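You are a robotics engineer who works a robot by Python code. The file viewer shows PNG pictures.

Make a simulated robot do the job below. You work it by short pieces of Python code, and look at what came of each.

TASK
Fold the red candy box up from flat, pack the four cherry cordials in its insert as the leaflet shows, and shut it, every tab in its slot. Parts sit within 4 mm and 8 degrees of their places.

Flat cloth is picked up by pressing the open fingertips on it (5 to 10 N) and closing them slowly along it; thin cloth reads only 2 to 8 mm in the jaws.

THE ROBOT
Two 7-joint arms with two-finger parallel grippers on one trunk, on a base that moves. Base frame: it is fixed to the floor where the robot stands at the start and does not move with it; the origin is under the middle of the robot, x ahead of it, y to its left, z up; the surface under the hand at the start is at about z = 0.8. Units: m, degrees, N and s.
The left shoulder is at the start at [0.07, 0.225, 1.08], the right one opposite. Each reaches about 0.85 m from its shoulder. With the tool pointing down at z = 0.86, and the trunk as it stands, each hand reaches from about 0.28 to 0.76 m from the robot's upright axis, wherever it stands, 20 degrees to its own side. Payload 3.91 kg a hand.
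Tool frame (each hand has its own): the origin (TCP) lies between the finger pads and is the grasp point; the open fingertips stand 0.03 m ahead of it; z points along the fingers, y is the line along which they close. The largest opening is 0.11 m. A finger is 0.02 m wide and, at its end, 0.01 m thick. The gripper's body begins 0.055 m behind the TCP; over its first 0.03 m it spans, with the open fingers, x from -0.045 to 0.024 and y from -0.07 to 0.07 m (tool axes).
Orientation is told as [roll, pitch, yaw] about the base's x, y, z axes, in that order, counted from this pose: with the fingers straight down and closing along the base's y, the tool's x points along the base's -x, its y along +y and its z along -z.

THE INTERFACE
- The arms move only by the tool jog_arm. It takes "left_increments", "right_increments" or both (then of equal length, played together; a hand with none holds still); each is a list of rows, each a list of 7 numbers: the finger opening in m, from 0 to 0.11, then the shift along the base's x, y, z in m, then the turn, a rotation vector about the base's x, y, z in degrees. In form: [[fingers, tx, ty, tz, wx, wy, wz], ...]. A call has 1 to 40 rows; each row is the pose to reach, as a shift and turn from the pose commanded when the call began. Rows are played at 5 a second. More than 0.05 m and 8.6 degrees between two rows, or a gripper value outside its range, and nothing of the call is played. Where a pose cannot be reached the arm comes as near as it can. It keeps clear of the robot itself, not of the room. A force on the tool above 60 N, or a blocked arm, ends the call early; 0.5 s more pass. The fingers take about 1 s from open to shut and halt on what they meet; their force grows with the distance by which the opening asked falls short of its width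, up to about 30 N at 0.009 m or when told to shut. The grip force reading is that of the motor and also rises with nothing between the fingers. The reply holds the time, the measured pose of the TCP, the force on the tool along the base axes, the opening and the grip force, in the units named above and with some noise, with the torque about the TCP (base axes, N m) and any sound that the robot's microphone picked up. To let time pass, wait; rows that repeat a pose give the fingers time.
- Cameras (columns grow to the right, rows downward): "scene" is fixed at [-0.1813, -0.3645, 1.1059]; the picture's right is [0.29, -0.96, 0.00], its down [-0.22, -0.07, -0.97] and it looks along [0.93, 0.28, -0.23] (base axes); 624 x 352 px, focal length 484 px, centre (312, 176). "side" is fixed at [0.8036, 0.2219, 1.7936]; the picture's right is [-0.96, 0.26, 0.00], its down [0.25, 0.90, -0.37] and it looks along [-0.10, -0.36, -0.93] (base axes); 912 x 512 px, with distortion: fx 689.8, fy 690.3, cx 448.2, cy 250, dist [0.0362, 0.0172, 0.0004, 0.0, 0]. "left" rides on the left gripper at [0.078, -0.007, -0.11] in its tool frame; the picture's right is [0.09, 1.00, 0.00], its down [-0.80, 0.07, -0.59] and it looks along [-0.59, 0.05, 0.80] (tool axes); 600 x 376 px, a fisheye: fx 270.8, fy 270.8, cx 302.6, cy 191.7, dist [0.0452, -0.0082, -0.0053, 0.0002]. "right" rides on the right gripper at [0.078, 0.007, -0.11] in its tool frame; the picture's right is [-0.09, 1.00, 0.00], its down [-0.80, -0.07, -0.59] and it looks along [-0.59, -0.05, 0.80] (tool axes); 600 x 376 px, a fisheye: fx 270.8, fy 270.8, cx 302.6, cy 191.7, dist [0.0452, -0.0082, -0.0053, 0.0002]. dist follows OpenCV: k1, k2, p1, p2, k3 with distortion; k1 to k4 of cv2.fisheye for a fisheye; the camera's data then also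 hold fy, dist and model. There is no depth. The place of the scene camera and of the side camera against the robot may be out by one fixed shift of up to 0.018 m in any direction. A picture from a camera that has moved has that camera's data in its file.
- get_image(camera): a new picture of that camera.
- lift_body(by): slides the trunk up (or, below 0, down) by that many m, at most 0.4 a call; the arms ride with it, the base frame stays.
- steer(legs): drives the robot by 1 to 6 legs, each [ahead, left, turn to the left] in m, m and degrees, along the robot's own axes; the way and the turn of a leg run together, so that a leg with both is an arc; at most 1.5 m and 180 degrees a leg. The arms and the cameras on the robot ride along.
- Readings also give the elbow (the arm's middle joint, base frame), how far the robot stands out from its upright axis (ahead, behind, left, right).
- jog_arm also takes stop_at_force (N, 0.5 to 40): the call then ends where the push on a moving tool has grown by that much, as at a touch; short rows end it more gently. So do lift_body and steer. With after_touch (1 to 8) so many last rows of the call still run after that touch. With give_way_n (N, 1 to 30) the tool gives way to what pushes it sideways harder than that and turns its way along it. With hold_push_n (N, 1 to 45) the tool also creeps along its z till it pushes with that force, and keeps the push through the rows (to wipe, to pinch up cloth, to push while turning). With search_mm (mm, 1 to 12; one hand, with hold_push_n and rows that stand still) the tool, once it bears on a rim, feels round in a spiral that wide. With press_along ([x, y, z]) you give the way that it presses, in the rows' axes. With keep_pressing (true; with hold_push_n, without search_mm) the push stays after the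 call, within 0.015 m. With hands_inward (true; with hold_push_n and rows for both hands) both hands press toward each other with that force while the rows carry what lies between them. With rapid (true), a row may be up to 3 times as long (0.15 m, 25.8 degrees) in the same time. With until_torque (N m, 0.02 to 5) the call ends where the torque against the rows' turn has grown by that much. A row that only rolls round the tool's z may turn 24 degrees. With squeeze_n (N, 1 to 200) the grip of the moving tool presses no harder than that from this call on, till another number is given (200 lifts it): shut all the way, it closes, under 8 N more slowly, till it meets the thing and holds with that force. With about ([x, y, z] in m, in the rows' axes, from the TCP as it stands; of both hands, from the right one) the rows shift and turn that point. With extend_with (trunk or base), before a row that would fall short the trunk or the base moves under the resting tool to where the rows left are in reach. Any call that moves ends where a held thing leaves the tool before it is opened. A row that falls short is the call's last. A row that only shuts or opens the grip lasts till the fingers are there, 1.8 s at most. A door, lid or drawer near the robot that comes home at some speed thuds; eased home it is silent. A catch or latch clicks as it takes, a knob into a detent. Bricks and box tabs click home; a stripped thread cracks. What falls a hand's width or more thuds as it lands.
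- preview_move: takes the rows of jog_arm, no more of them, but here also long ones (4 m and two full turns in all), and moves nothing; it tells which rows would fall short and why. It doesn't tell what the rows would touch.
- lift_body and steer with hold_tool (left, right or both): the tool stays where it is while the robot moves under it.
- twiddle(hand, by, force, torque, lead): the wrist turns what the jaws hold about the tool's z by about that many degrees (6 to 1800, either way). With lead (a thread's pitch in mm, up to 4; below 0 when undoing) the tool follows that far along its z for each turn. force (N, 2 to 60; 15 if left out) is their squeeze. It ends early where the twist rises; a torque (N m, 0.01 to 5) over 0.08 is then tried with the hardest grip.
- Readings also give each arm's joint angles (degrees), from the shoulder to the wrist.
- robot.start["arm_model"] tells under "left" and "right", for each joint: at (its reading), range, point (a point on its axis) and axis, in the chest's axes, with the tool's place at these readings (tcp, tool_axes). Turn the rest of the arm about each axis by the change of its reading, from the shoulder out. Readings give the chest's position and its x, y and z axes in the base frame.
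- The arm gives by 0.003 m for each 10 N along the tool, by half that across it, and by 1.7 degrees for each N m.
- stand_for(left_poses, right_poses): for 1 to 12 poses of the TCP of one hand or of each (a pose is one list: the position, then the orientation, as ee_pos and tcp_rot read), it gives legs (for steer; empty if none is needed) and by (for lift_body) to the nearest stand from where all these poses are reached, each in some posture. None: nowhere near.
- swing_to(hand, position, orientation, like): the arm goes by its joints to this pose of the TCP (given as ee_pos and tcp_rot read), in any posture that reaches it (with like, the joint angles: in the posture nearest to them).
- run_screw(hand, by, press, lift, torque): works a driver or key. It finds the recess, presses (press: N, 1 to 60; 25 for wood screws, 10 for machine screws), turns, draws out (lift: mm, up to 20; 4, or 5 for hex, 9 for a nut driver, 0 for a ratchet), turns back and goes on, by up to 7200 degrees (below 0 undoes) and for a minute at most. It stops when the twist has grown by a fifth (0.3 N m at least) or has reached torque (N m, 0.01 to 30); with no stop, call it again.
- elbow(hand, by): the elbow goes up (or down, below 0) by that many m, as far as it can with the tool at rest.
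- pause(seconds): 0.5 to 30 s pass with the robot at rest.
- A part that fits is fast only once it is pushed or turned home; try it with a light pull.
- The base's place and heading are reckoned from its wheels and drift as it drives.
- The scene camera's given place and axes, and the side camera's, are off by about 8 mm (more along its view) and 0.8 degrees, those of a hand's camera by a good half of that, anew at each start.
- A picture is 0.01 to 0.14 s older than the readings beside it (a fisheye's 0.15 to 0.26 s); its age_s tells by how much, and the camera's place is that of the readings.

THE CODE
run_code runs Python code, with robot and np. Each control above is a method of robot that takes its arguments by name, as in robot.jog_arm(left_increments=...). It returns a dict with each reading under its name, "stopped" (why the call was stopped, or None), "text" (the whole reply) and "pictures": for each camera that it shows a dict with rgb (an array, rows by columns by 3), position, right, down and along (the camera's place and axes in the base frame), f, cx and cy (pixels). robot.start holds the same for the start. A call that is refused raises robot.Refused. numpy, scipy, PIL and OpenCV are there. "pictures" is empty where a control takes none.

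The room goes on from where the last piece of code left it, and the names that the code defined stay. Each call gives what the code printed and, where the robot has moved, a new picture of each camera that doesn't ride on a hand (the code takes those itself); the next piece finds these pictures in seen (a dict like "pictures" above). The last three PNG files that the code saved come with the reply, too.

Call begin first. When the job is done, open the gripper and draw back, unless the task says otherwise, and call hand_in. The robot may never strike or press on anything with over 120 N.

Request:
begin()

```text
The code runs in /workdir/runs/start0.
t: 0.0
left_ee_pos: [0.4632, 0.2194, 1.0255]
left_tcp_rot: [0.0, 0.0, 0.1]
left_ft_force: [-0.1, 0.0, -1.0]
left_torque: [-0.01, -0.03, 0.02]
left_grip_width: 0.1097
left_grasp_force: 0.0
left_joint angles: [146.6, 36.6, -127.6, 101.8, -83.8, 41.8, 142.5]
left_elbow: [0.2179, 0.3924, 1.2848]
right_ee_pos: [0.4071, -0.1754, 1.0348]
right_tcp_rot: [0.0, 0.1, 0.1]
right_ft_force: [-1.1, -0.3, 0.9]
right_torque: [0.0, 0.01, -0.01]
right_grip_width: 0.1102
right_grasp_force: 0.1
right_joint angles: [149.3, 37.9, -119.6, 113.2, -83.8, 44.7, 155.5]
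right_elbow: [0.2065, -0.3961, 1.2856]
trunk travel left (down, up): [-0.575, 0.365]
robot x, y, heading: [-0.0007, 0.0007, 0.0]
stands out: [0.515, 0.265, 0.471, 0.471]
chest position: [0.0044, -0.0, 1.08]
chest axes: [[1.0, 0.0, -0.0036], [0.0, 1.0, -0.0001], [0.0036, 0.0001, 1.0]]
at 0 s; pictures: scene, side
```

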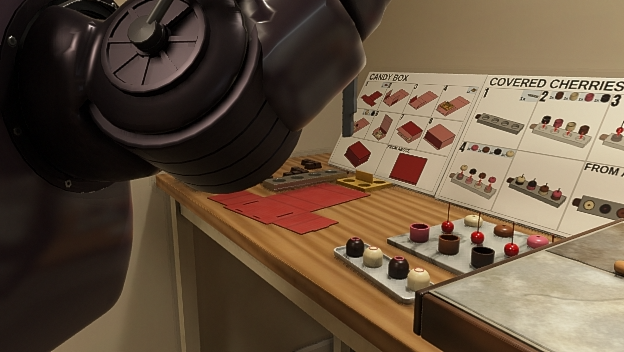

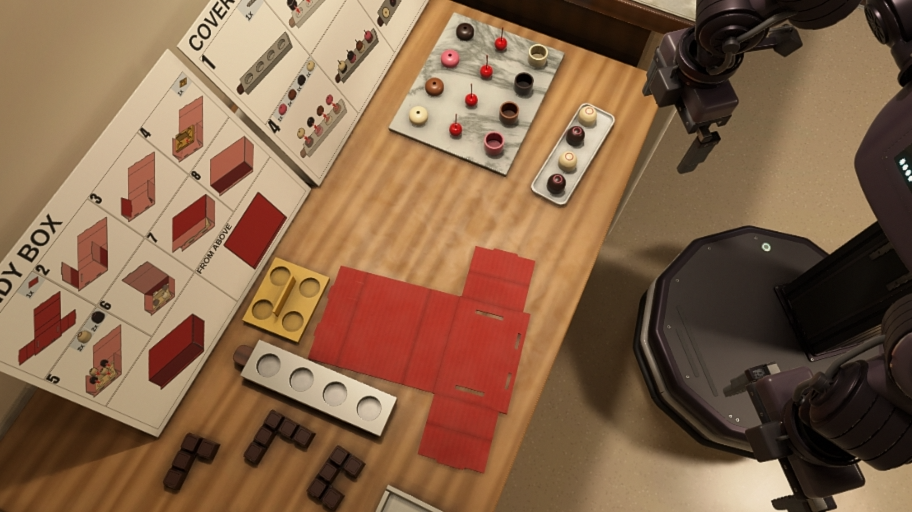

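```python
import cv2, os, json
from PIL import Image
print(os.getcwd())
print({k:(v if k not in('pictures',) else list(v.keys())) for k,v in robot.start.items()})
def save(p,name,scale=1,crop=None):
    im=p['rgb'] if isinstance(p,dict) else p
    if crop: im=im[crop[1]:crop[3],crop[0]:crop[2]]
    if scale!=1: im=cv2.resize(np.ascontiguousarray(im),None,fx=scale,fy=scale,interpolation=cv2.INTER_CUBIC)
    Image.fromarray(np.asarray(im,dtype=np.uint8)).save(name)
r=robot.get_image(camera='left'); L=r['pictures']['left']
print({k:v for k,v in L.items() if k!='rgb'})
r=robot.get_image(camera='right'); R_=r['pictures']['right']
save(L,'l.png',2); save(R_,'r.png',2)
S0=robot.start['pictures']['side']; C0=robot.start['pictures']['scene']
print({k:v for k,v in S0.items() if k!='rgb'})
save(S0,'s.png',3,(0,40,330,450))
```

```text
/workdir/runs/start0
{'stopped': None, 'text': 't: 0.0\nleft_ee_pos: [0.4632, 0.2194, 1.0255]\nleft_tcp_rot: [0.0, 0.0, 0.1]\nleft_ft_force: [-0.1, 0.0, -1.0]\nleft_torque: [-0.01, -0.03, 0.02]\nleft_grip_width: 0.1097\nleft_grasp_force: 0.0\nleft_joint angles: [146.6, 36.6, -127.6, 101.8, -83.8, 41.8, 142.5]\nleft_elbow: [0.2179, 0.3924, 1.2848]\nright_ee_pos: [0.4071, -0.1754, 1.0348]\nright_tcp_rot: [0.0, 0.1, 0.1]\nright_ft_force: [-1.1, -0.3, 0.9]\nright_torque: [0.0, 0.01, -0.01]\nright_grip_width: 0.1102\nright_grasp_force: 0.1\nright_joint angles: [149.3, 37.9, -119.6, 113.2, -83.8, 44.7, 155.5]\nright_elbow: [0.2065, -0.3961, 1.2856]\ntrunk travel left (down, up): [-0.575, 0.365]\nrobot x, y, heading: [-0.0007, 0.0007, 0.0]\nstands out: [0.515, 0.265, 0.471, 0.471]\nchest position: [0.0044, -0.0, 1.08]\nchest axes: [[1.0, 0.0, -0.0036], [0.0, 1.0, -0.0001], [0.0036, 0.0001, 1.0]]', 't': 0.0, 'left_ee_pos': [0.4632, 0.2194, 1.0255], 'left_tcp_rot':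 [0.0, 0.0, 0.1], 'left_ft_force': [-0.1, 0.0, -1.0], 'left_torque': [-0.01, -0.03, 0.02], 'left_grip_width': 0.1097, 'left_grasp_force': 0.0, 'left_joint angles': [146.6, 36.6, -127.6, 101.8, -83.8, 41.8, 142.5], 'left_elbow': [0.2179, 0.3924, 1.2848], 'right_ee_pos': [0.4071, -0.1754, 1.0348], 'right_tcp_rot': [0.0, 0.1, 0.1], 'right_ft_force': [-1.1, -0.3, 0.9], 'right_torque': [0.0, 0.01, -0.01], 'right_grip_width': 0.1102, 'right_grasp_force': 0.1, 'right_joint angles': [149.3, 37.9, -119.6, 113.2, -83.8, 44.7, 155.5], 'right_elbow': [0.2065, -0.3961, 1.2856], 'trunk travel left (down, up)': [-0.575, 0.365], 'robot x, y, heading': [-0.0007, 0.0007, 0.0], 'stands out': [0.515, 0.265, 0.471, 0.471], 'chest position': [0.0044, -0.0, 1.08], 'chest axes': [[1.0, 0.0, -0.0036], [0.0, 1.0, -0.0001], [0.0036, 0.0001, 1.0]], 'pictures': ['scene', 'right', 'left', 'side'], 'arm_model': {'left': {'at': [146.63, 36.62, -127.6, 101.77, -83.79, 41.8, 142.47], 'range': [[-66.0, 170.0], [-23.0, 147.0], [-147.0, 147.0], [2.0, 144.0], [-84.0, 84.0], [-115.0, 115.0], [-172.0, 172.0]], 'point': [[0.0661, 0.1549, 0.0004], [0.0661, 0.2249, 0.0005], [0.1056, 0.2786, 0.0609], [0.2132, 0.3911, 0.2033], [0.414, 0.1881, 0.1949], [0.454, 0.2185, 0.1392], [0.4544, 0.2186, 0.0842]], 'axis': [[0.0, -1.0, -0.0001], [-0.8371, -0.0001, 0.547], [-0.4391, -0.5964, -0.672], [0.4642, 0.4898, -0.738], [-0.5867, -0.4541, -0.6705], [-0.6094, 0.7929, -0.0038], [-0.0064, -0.0002, 1.0]], 'slides': [False, False, False, False, False, False, False], 'tcp': [0.4553, 0.2186, -0.0508], 'tool_axes': [[-1.0, -0.0003, -0.0064], [-0.0003, 1.0, 0.0002], [0.0064, 0.0002, -1.0]]}, 'right': {'at': [149.28, 37.9, -119.58, 113.17, -83.77, 44.7, 155.5], 'range': [[-66.0, 170.0], [-23.0, 147.0], [-147.0, 147.0], [2.0, 144.0],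 [-84.0, 84.0], [-115.0, 115.0], [-172.0, 172.0]], 'point': [[0.0661, -0.1551, 0.0004], [0.0661, -0.2251, 0.0004], [0.1022, -0.2804, 0.0616], [0.2002, -0.3957, 0.2085], [0.3506, -0.1529, 0.2014], [0.3989, -0.1748, 0.1484], [0.3993, -0.1749, 0.0934]], 'axis': [[0.0, -1.0, -0.0001], [0.8615, 0.0, -0.5077], [0.4006, -0.6144, 0.6797], [-0.5952, 0.3895, 0.7029], [0.6424, -0.2948, 0.7074], [0.4152, 0.9097, 0.002], [0.006, -0.0005, -1.0]], 'slides': [False, False, False, False, False, False, False], 'tcp': [0.4001, -0.1749, -0.0416], 'tool_axes': [[-1.0, 0.0005, -0.006], [0.0005, 1.0, -0.0005], [0.006, -0.0005, -1.0]]}}}
{'position': array([0.3843, 0.2112, 1.1355]), 'right': array([-8.96e-02,  9.96e-01, -1.00e-04]), 'down': array([0.8026, 0.0722, 0.5921]), 'along': array([ 0.5897,  0.053 , -0.8059]), 'f': 270.8, 'cx': 302.6, 'cy': 191.7, 'fy': 270.8, 'dist': array([ 0.0452, -0.0082, -0.0053,  0.0002]), 'model': 'fisheye', 'age_s': 0.241}
{'position': array([0.8036, 0.2219, 1.7936]), 'right': array([-0.9643,  0.2647,  0.    ]), 'down': array([ 0.2461,  0.8964, -0.3687]), 'along': array([-0.0976, -0.3555, -0.9296]), 'f': 689.8, 'cx': 448.2, 'cy': 250.0, 'fy': 690.3, 'dist': array([0.0362, 0.0172, 0.0004, 0.    , 0.    ]), 'model': 'radial', 'age_s': 0.057}
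at 0 s; pictures: l.png, r.png, s.png
```

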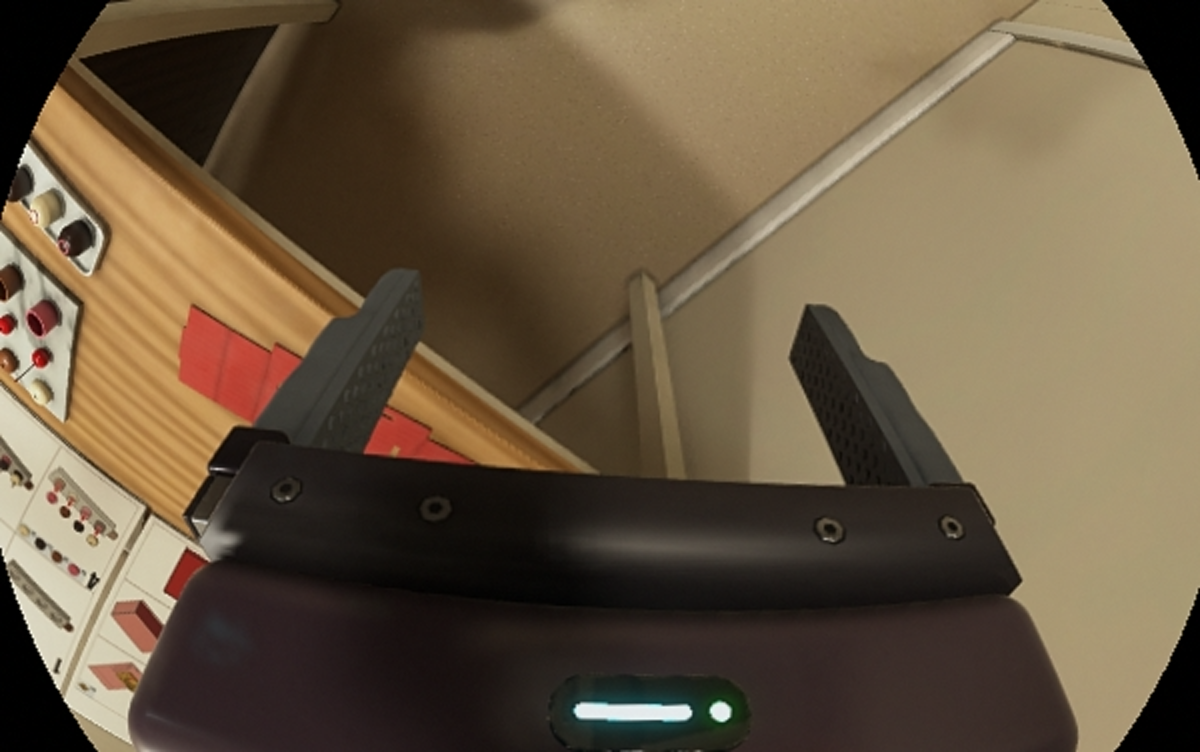

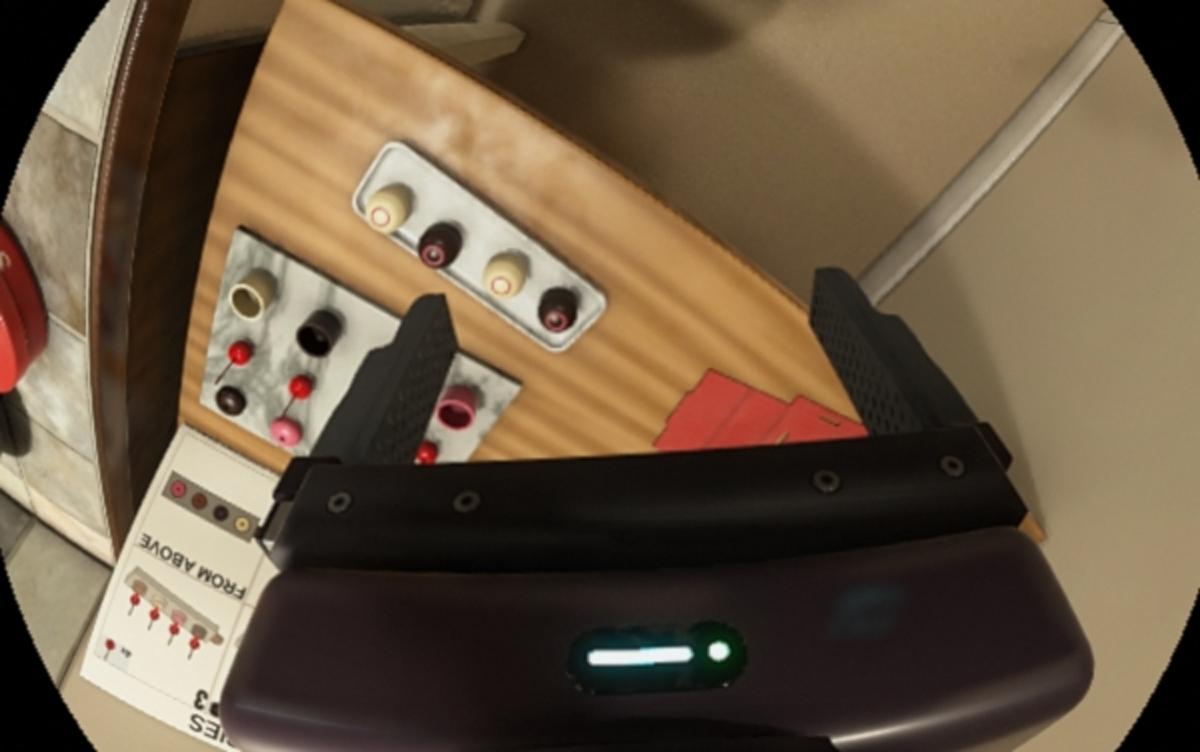

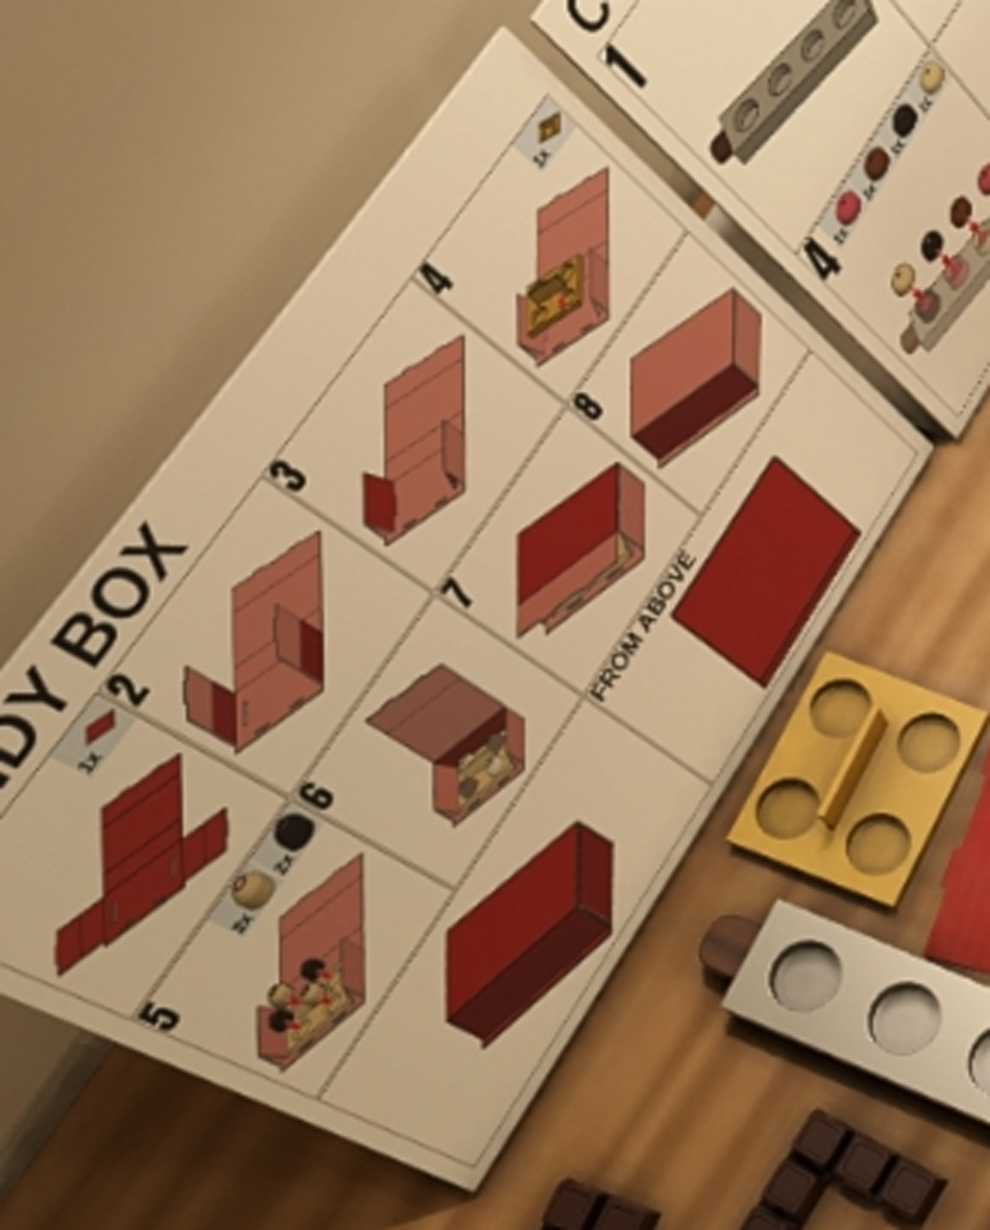

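```python
from scipy.spatial.transform import Rotation as Rot
def proj(p,X):
    X=np.asarray(X,float); sh=X.shape[:-1]; X=X.reshape(-1,3)-np.asarray(p['position'])
    x=X@np.asarray(p['right']); y=X@np.asarray(p['down']); z=X@np.asarray(p['along'])
    fy=p.get('fy',p['f']); m=p.get('model')
    if m=='fisheye':
        k=p['dist']; r=np.hypot(x,y); th=np.arctan2(r,z)
        td=th*(1+k[0]*th**2+k[1]*th**4+k[2]*th**6+k[3]*th**8)
        s=td/np.maximum(r,1e-12); a=x*s; b=y*s
    else:
        a=x/z; b=y/z
        if m=='radial':
            k1,k2,p1,p2,k3=p['dist']; r2=a*a+b*b; d=1+k1*r2+k2*r2**2+k3*r2**3
            a,b=a*d+2*p1*a*b+p2*(r2+2*a*a), b*d+p1*(r2+2*b*b)+2*p2*a*b
    return np.stack([p['f']*a+p['cx'],fy*b+p['cy']],-1).reshape(sh+(2,))
def ray(p,u,v):
    fy=p.get('fy',p['f']); m=p.get('model')
    a=(u-p['cx'])/p['f']; b=(v-p['cy'])/fy
    if m=='fisheye':
        k=p['dist']; td=np.hypot(a,b); th=td
        for i in range(30): th=td/(1+k[0]*th**2+k[1]*th**4+k[2]*th**6+k[3]*th**8)
        d=np.array([a/max(td,1e-12)*np.sin(th),b/max(td,1e-12)*np.sin(th),np.cos(th)])
    else:
        if m=='radial':
            K=np.array([[p['f'],0,p['cx']],[0,fy,p['cy']],[0,0,1.]])
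            a,b=cv2.undistortPoints(np.array([[[u,v]]],float),K,np.asarray(p['dist']))[0,0]
        d=np.array([a,b,1.]); d/=np.linalg.norm(d)
    return d[0]*np.asarray(p['right'])+d[1]*np.asarray(p['down'])+d[2]*np.asarray(p['along'])
def onz(p,u,v,z):
    d=ray(p,u,v); o=np.asarray(p['position']); return o+d*(z-o[2])/d[2]
def tri(obs):
    A=np.zeros((3,3)); b=np.zeros(3)
    for p,u,v in obs:
        d=ray(p,u,v); M=np.eye(3)-np.outer(d,d); A+=M; b+=M@np.asarray(p['position'])
    X=np.linalg.solve(A,b)
    return X,[np.round(proj(p,X)-[u,v],1) for p,u,v in obs]
def planeview(p,o,ex,ey,w,h,res):
    # o: top-left corner, ex right, ey down
    jj,ii=np.meshgrid(np.arange(int(w/res)),np.arange(int(h/res)))
    X=np.asarray(o)+jj[...,None]*res*np.asarray(ex)+ii[...,None]*res*np.asarray(ey)
    uv=proj(p,X).astype(np.float32)
    return cv2.remap(np.ascontiguousarray(p['rgb']),uv[...,0],uv[...,1],cv2.INTER_CUBIC)
def ortho(p,x0,x1,y0,y1,z=0.8,res=0.0005,grid=0.05):
    im=planeview(p,[x1,y1,z],[0,-1,0],[-1,0,0],y1-y0,x1-x0,res)
    if grid:
        for x in np.arange(np.ceil(x0/grid)*grid,x1,grid):
            i=int(round((x1-x)/res)); cv2.line(im,(0,i),(12,i),(0,255,255),1); cv2.putText(im,'%.2f'%x,(14,i+4),0,0.4,(0,255,255),1)
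            for y in np.arange(np.ceil(y0/grid)*grid,y1,grid):
                j=int(round((y1-y)/res)); cv2.drawMarker(im,(j,i),(0,255,255),0,5,1)
        for y in np.arange(np.ceil(y0/grid)*grid,y1,grid):
            j=int(round((y1-y)/res)); cv2.putText(im,'%.2f'%y,(j-14,12),0,0.4,(0,255,255),1)
    return im
save(ortho(S0,0.3,1.3,-0.7,0.45,res=0.001),'o.png')
save(S0,'s.png',4,(290,225,560,490))
save(C0,'c.png',4,(190,50,500,250))
```

```text
at 0 s; pictures: o.png, s.png, c.png
```

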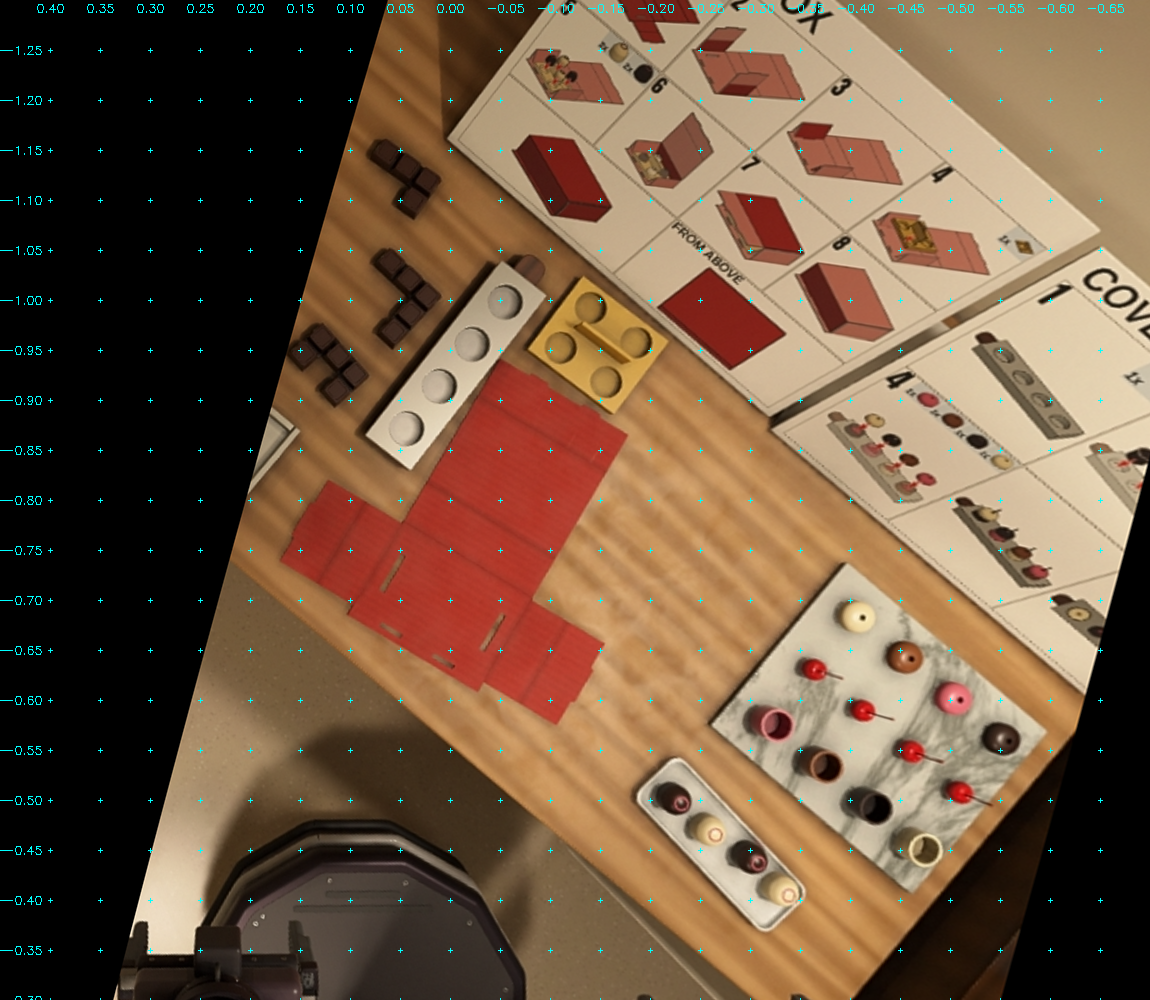

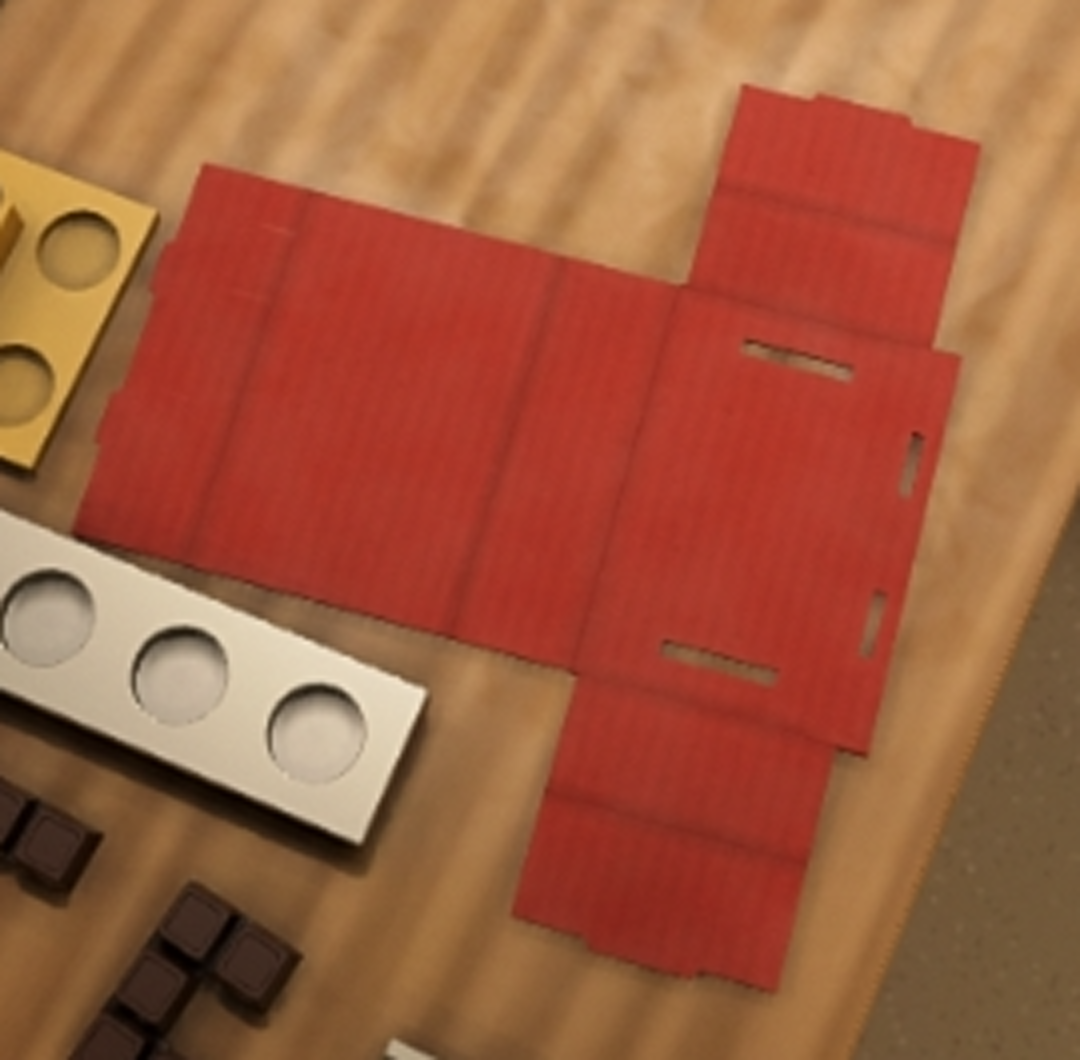

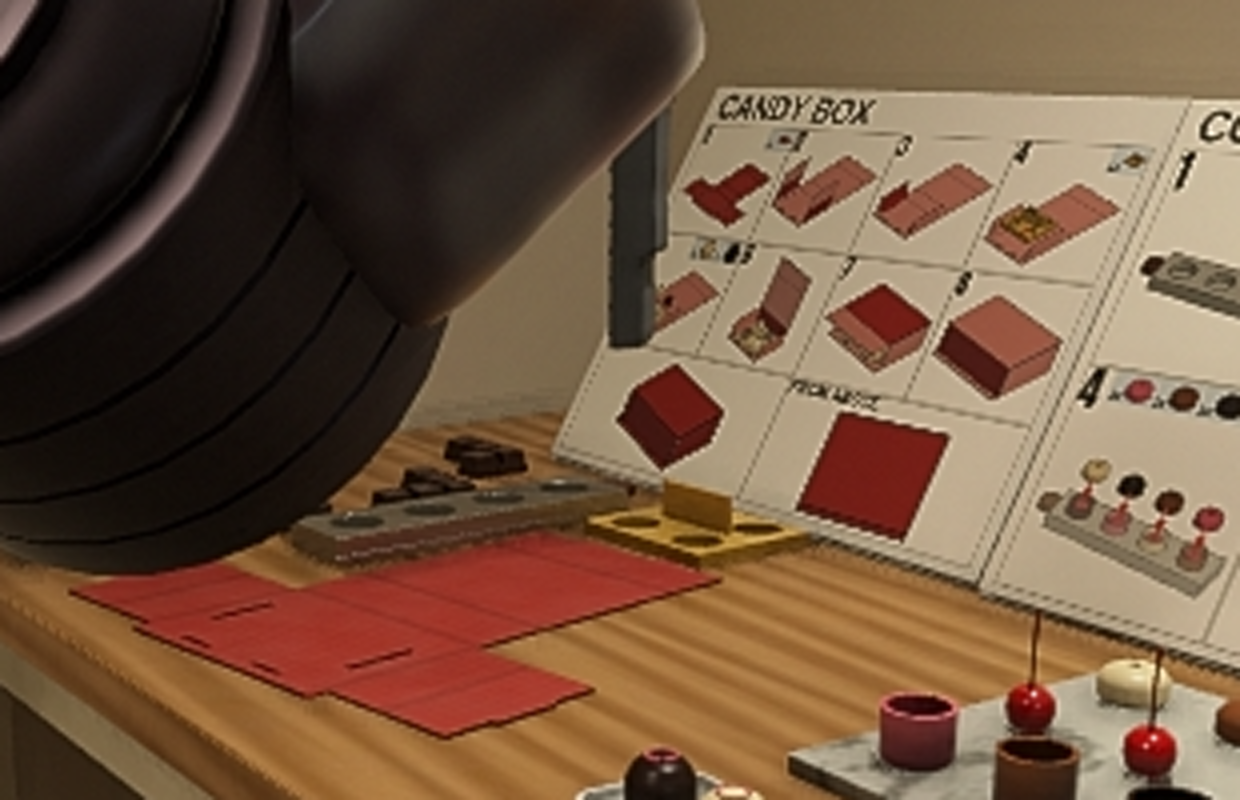

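```python
print('wall base', [np.round(onz(L,u/2,v/2,0.0),3) for u,v in [(530,405),(660,290),(990,30),(640,270),(335,10)]])
print('wall base R', [np.round(onz(R_,u/2,v/2,0.0),3) for u,v in [(865,280),(1095,15),(522,35)]])
print('table edge', [np.round(onz(S0,u,v,0.8),3) for u,v in [(497,505),(560,345),(610,215),(648,72),(440,0)]])
# triangulate a few points between side, scene, right
print(tri([(S0,290+742/4,225+86/4),(C0,190+594/4,50+690/4),(R_,655/2,445/2)]))
print(tri([(S0,290+980/4,225+145/4),(C0,190+445/4,50+737/4),(R_,710/2,370/2),(L,192/2,306/2)]))
print(tri([(S0,290+205/4,225+164/4),(C0,190+720/4,50+578/4)]))
# leaflet corners
cs={'TR':tri([(S0,503/3,40+28/3),(C0,190+1192/4,50+98/4)]),'BR':tri([(S0,945/3,40+440/3),(C0,190+980/4,50+587/4)]),'BL':tri([(S0,475/3,40+1190/3),(C0,190+552/4,50+458/4)])}
print(cs)
TR,BR,BL=[cs[k][0] for k in('TR','BR','BL')]
ex=(BR-BL); w=np.linalg.norm(ex); ex/=w; ey=BR-TR; h=np.linalg.norm(ey); ey/=h
print(w,h,ex,ey)
save(planeview(S0,TR-ex*w,ex,ey,w,h,0.0003),'lf.png')
```

```text
wall base [array([1.305, 0.09 , 0.   ]), array([0.934, 0.389, 0.   ]), array([0.184, 1.039, 0.   ]), array([0.888, 0.336, 0.   ]), array([ 0.33 , -0.343,  0.   ])]
wall base R [array([0.914, 0.424, 0.   ]), array([0.175, 1.035, 0.   ]), array([ 0.315, -0.331,  0.   ])]
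table edge [array([0.734, 0.215, 0.8  ]), array([0.581, 0.03 , 0.8  ]), array([ 0.437, -0.148,  0.8  ]), array([ 0.282, -0.384,  0.8  ]), array([ 0.585, -0.628,  0.8  ])]
(array([ 0.65714418, -0.15642768,  0.80350181]), [array([-0.8, -3. ]), array([-3.9,  2.6]), array([-1. ,  2.6])])
(array([ 0.57721274, -0.10962684,  0.8057952 ]), [array([-1.7, -3.9]), array([-3.7,  1.6]), array([-0.1,  1.6]), array([ 0.6, -0.2])])
(array([ 0.86585915, -0.18007432,  0.8066849 ]), [array([-2.1, -3.6]), array([-2.7,  1. ])])
{'TR': (array([ 0.99773287, -0.41874132,  1.06998218]), [array([-1.4, -4.7]), array([-2.2,  1.7])]), 'BR': (array([ 0.87714712, -0.32247525,  0.80940129]), [array([-1.7, -3.8]), array([-2.8,  1.3])]), 'BL': (array([ 1.16199237, -0.00202567,  0.80427724]), [array([-2.7, -4.2]), array([-2.3,  0.7])])}
0.4287785005447643 0.30283738290325374 [-0.66431794 -0.74735458  0.01195034] [-0.39818649  0.3178804  -0.86046474]
at 0 s; pictures: lf.png
```

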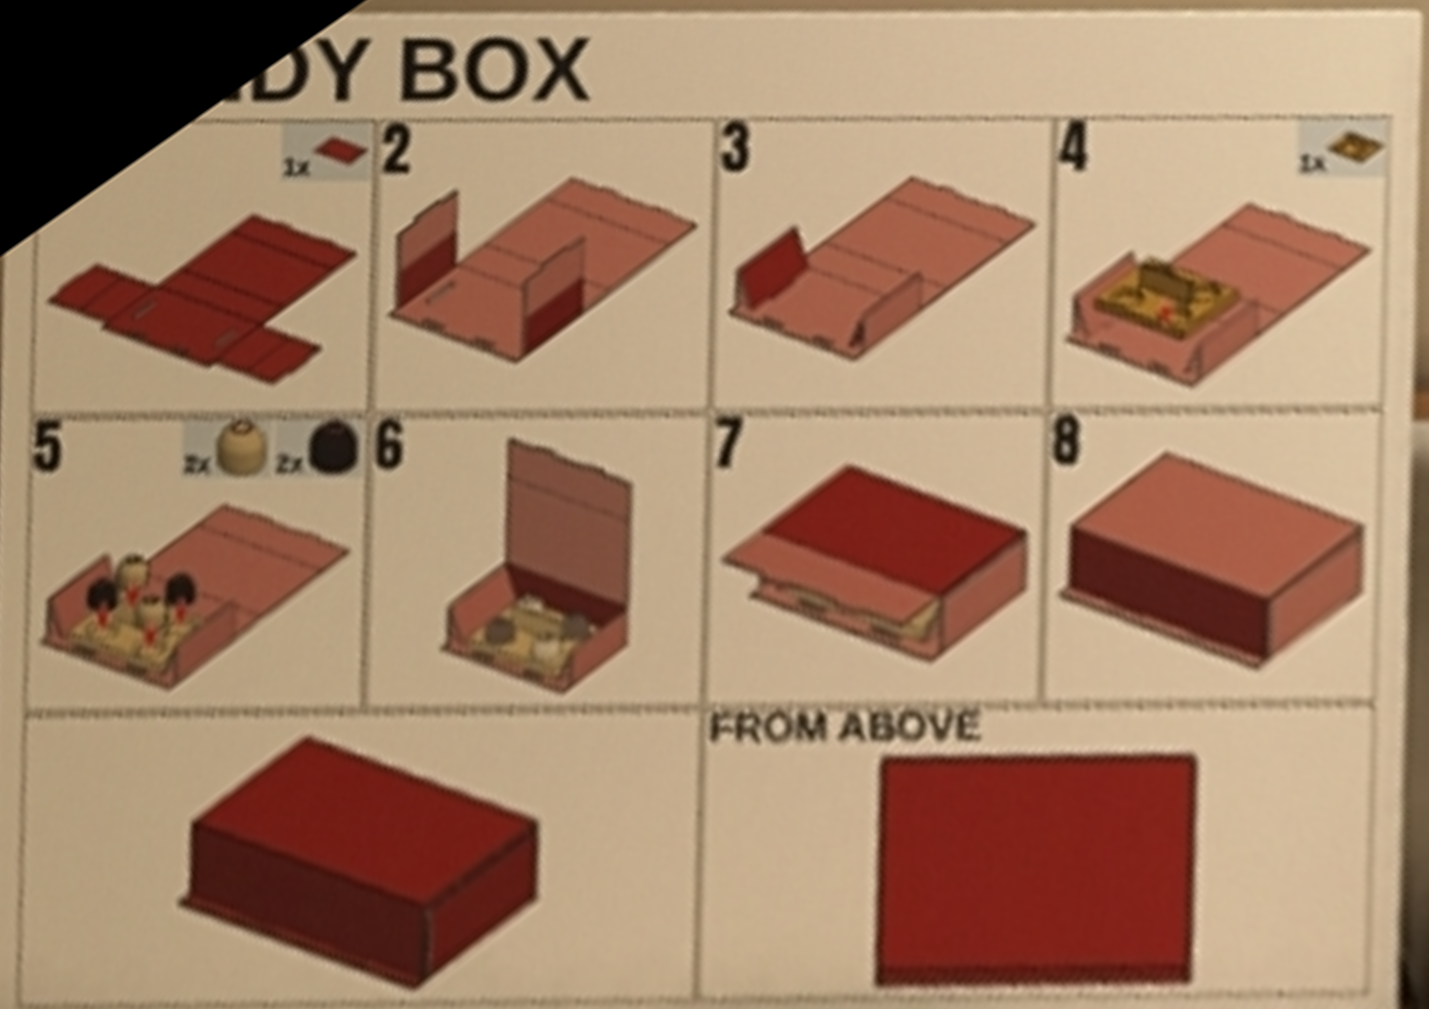

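```python
def show(r,keys=None):
    if r.get('stopped'): print('STOPPED:',r['stopped'])
    print(r['text'])
r=robot.steer(legs=[[0.096,0.115,0],[0,0,-40],[0.03,0.17,0]]); show(r)
```

```text
t: 4.8
left_ee_pos: [0.7262, 0.0883, 1.0256]
left_tcp_rot: [-0.1, 0.1, -40.8]
left_ft_force: [-0.1, 0.3, 0.2]
left_torque: [0.01, 0.0, 0.0]
left_grip_width: 0.1097
left_grasp_force: 0.2
left_joint angles: [146.6, 36.6, -127.7, 101.6, -83.8, 41.8, 142.3]
left_elbow: [0.6512, 0.376, 1.2821]
right_ee_pos: [0.4275, -0.1743, 1.0362]
right_tcp_rot: [-0.2, 0.2, -40.9]
right_ft_force: [0.5, 0.5, -0.2]
right_torque: [0.0, -0.02, 0.0]
right_grip_width: 0.1102
right_grasp_force: 0.1
right_joint angles: [149.2, 37.8, -119.6, 113.1, -83.8, 44.7, 155.4]
right_elbow: [0.1293, -0.2097, 1.2879]
trunk travel left (down, up): [-0.575, 0.365]
robot x, y, heading: [0.2297, 0.2195, -40.7]
stands out: [0.516, 0.265, 0.472, 0.469]
chest position: [0.236, 0.2218, 1.0794]
chest axes: [[0.757, -0.6534, -0.0038], [0.6534, 0.757, -0.0012], [0.0037, -0.0016, 1.0]]
at 5 s; pictures: scene, side
```

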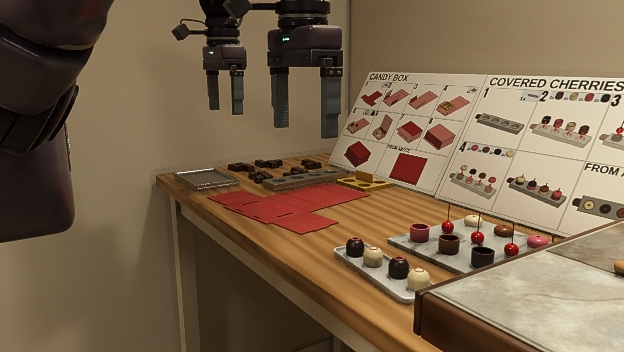

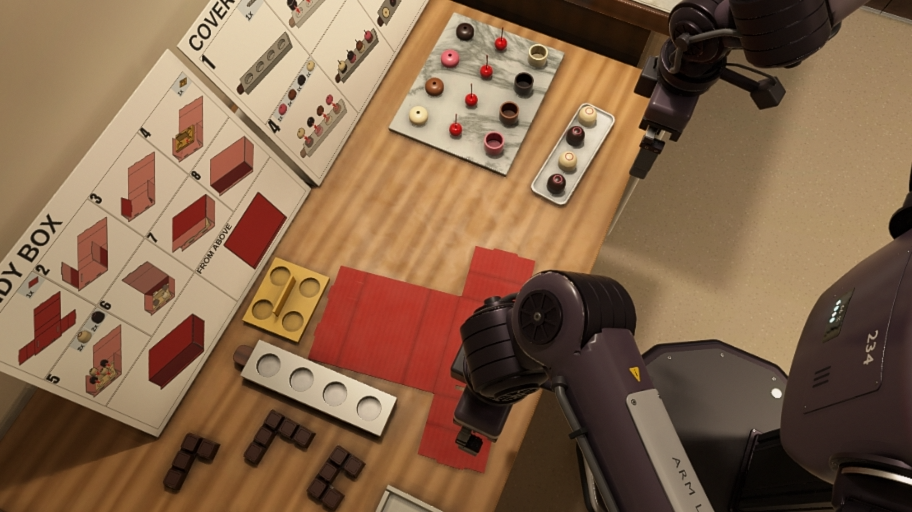

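```python
R0=np.diag([-1.,1,-1])
TH=-40.0
RT=Rot.from_euler('z',TH,degrees=True).as_matrix()   # table->base
def t2b(p): return np.asarray(p,float)@RT.T
def b2t(p): return np.asarray(p,float)@RT
def Rx(a): return Rot.from_euler('x',a,degrees=True).as_matrix()
def Ry(a): return Rot.from_euler('y',a,degrees=True).as_matrix()
def Rz(a): return Rot.from_euler('z',a,degrees=True).as_matrix()
def ori(roll=0,pitch=0,yaw=0): return Rot.from_euler('xyz',[roll,pitch,yaw],degrees=True).as_matrix()@R0
def rpy(R): return Rot.from_matrix(R@R0.T).as_euler('xyz',degrees=True)
ST={'r':r}
GR={'left':0.11,'right':0.11}
def upd(r):
    if 'left_ee_pos' in r: ST['r']=r
    return r
def pose(h,r=None):
    r=r or ST['r']
    return b2t(r[h+'_ee_pos']), RT.T@ori(*r[h+'_tcp_rot'])
def force(h,r=None):
    r=r or ST['r']; return b2t(r[h+'_ft_force'])
def st(hs=('left','right')):
    r=ST['r']
    if isinstance(hs,str): hs=[hs]
    for h in hs:
        p,R=pose(h)
        print(h,'p',np.round(p,4),'rpy',np.round(rpy(R),1),'F',np.round(force(h),1),'T',np.round(b2t(r[h+'_torque']),2),'w',r[h+'_grip_width'],'gf',r[h+'_grasp_force'],'elb',np.round(b2t(r[h+'_elbow']),2),'q',np.round(r[h+'_joint angles']).astype(int).tolist())
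KNOWN=('t:','left_','right_','trunk travel','robot x','stands out','chest ')
def extra(r):
    ex=[l for l in r['text'].split('\n') if not l.startswith(KNOWN)]
    if r.get('stopped'): print('STOPPED:',r['stopped'])
    if ex: print('  >>',' | '.join(ex))
CMD={h:pose(h) for h in('left','right')}
def sync(h):
    p,R=pose(h); CMD[h]=(p,R)
def rows_for(h,wps):
    p0,Rc=CMD[h]
    return [[float(g)]+t2b(np.asarray(p)-p0).tolist()+t2b(Rot.from_matrix(R@Rc.T).as_rotvec(degrees=True)).tolist() for p,R,g in wps]
def interp(a,b,n):
    (p0,Ra,g0),(p1,Rb,g1)=a,b
    rv=Rot.from_matrix(Rb@Ra.T).as_rotvec()
    return [(p0+(p1-p0)*k/n,Rot.from_rotvec(rv*k/n).as_matrix()@Ra,g1) for k in range(1,n+1)]
def nsteps(a,b,step,astep):
    return max(1,int(np.ceil(max(np.linalg.norm(b[0]-a[0])/step,np.degrees(Rot.from_matrix(b[1]@a[1].T).magnitude())/astep)-1e-9)))
def play(left=None,right=None,**kw):
    W={h:w for h,w in(('left',left),('right',right)) if w}
    n=max(len(w) for w in W.values())
    for h in W: W[h]=list(W[h])+[W[h][-1]]*(n-len(W[h]))
    for i in range(0,n,40):
        a={h+'_increments':rows_for(h,w[i:i+40]) for h,w in W.items()}
        r=upd(robot.jog_arm(**a,**kw)); extra(r)
        for h,w in W.items():
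            last=w[i:i+40][-1]; CMD[h]=(np.array(last[0],float),last[1]); GR[h]=last[2]
        if r.get('stopped') or any(k in kw for k in('hold_push_n','give_way_n')):
            for h in W: sync(h)
            if r.get('stopped'): break
    return r
def path(h,targets,step=0.03,astep=6):
    cur=(CMD[h][0],CMD[h][1],GR[h]); out=[]
    for t in targets:
        t=list(t)+[None]*(3-len(t))
        nx=(cur[0] if t[0] is None else np.asarray(t[0],float),cur[1] if t[1] is None else t[1],cur[2] if t[2] is None else t[2])
        out+=interp(cur,nx,nsteps(cur,nx,step,astep)); cur=nx
    return out
def go(h,p=None,R=None,g=None,step=0.03,astep=6,hold=0,**kw):
    w=path(h,[(p,R,g)],step,astep); w+=[w[-1]]*hold
    return play(**{h:w},**kw)
def prev(h,targets):
    w=[]; cur=(CMD[h][0],CMD[h][1],GR[h])
    for t in targets:
        t=list(t)+[None]*(3-len(t))
        cur=(cur[0] if t[0] is None else np.asarray(t[0],float),cur[1] if t[1] is None else t[1],cur[2] if t[2] is None else t[2]); w.append(cur)
    r=robot.preview_move(**{h+'_increments':rows_for(h,w)})
    print('preview:',' | '.join(l for l in r['text'].split('\n') if not l.startswith(KNOWN))); return r
def T(p):
    q=dict(p)
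    for k in('position','right','down','along'): q[k]=b2t(p[k])
    return q
def pic(c):
    r=robot.get_image(camera=c); upd(r); return T(r['pictures'][c])
S0t=T(S0); C0t=T(C0)
st()
print(b2t([0.2297,0.2195,0]))
prev('right',[([0.56,0.28,0.95],ori(0,0,0))])
save(ortho(S0t,0.38,0.92,-0.1,0.8,res=0.0007),'o.png')
```

```text
left p [0.4995 0.5344 1.0256] rpy [-0.1  0.1 -0.8] F [-0.3  0.2  0.2] T [0.01 0.01 0.  ] w 0.1097 gf 0.2 elb [0.26 0.71 1.28] q [147, 37, -128, 102, -84, 42, 142]
right p [0.4395 0.1413 1.0362] rpy [-0.2  0.2 -0.9] F [ 0.1  0.7 -0.2] T [ 0.01 -0.02  0.  ] w 0.1102 gf 0.1 elb [ 0.23 -0.08  1.29] q [149, 38, -120, 113, -84, 45, 155]
[0.03486853 0.31579507 0.        ]
preview: every row is in reach
at 5 s; pictures: scene, side, o.png
```

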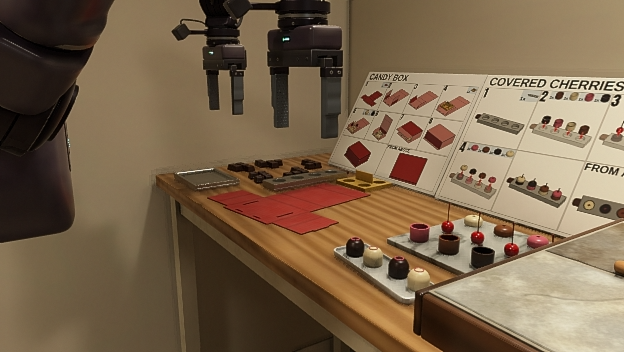

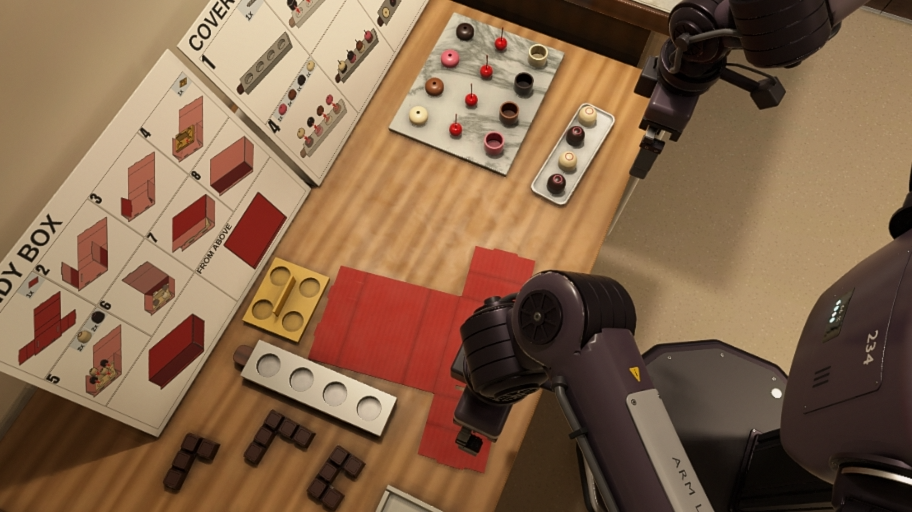

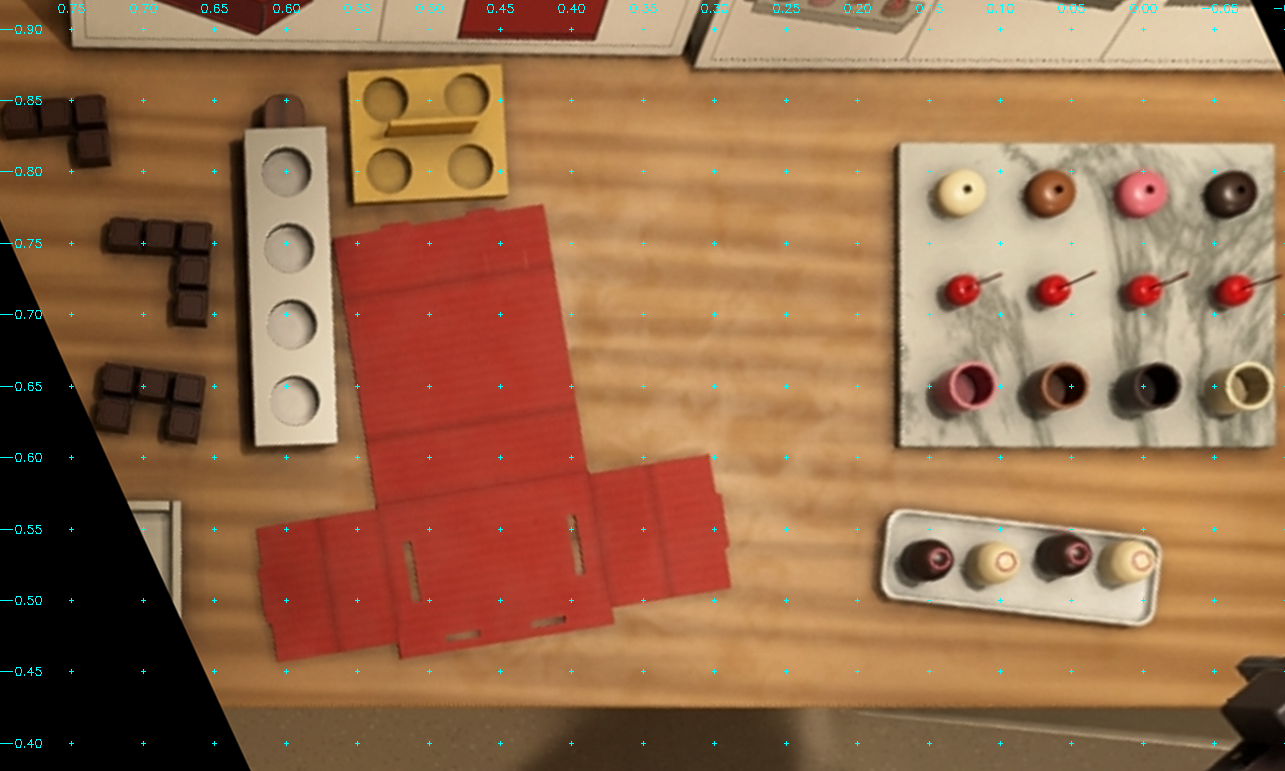

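```python
r=play(right=path('right',[([0.46,0.29,0.90],ori(0,0,0),0.11)]),left=path('left',[([0.48,0.56,0.97],ori(0,0,0),0.11)]))
upd(robot.pause(seconds=0.5)); st()
R1=pic('right'); L1=pic('left')
save(R1,'r.png',2); save(L1,'l.png',2)
```

```text
>> left joints allow a turn about the tool's z of: [320.0, -20.0] | right joints allow a turn about the tool's z of: [0.0, -360.0]
left p [0.4794 0.5589 0.969 ] rpy [0.1 0.1 0.2] F [ 0.4  0.  -0.4] T [-0.   -0.01  0.  ] w 0.1097 gf 0.0 elb [0.24 0.74 1.26] q [147, 44, -133, 112, -77, 35, 147]
right p [0.4615 0.2901 0.8983] rpy [0.2 0.3 0.5] F [-0.6  0.7 -0.1] T [-0.02 -0.01 -0.01] w 0.1102 gf 0.1 elb [0.37 0.02 1.18] q [112, 19, -99, 103, -84, 20, 173]
at 8 s; pictures: scene, side, r.png, l.png
```

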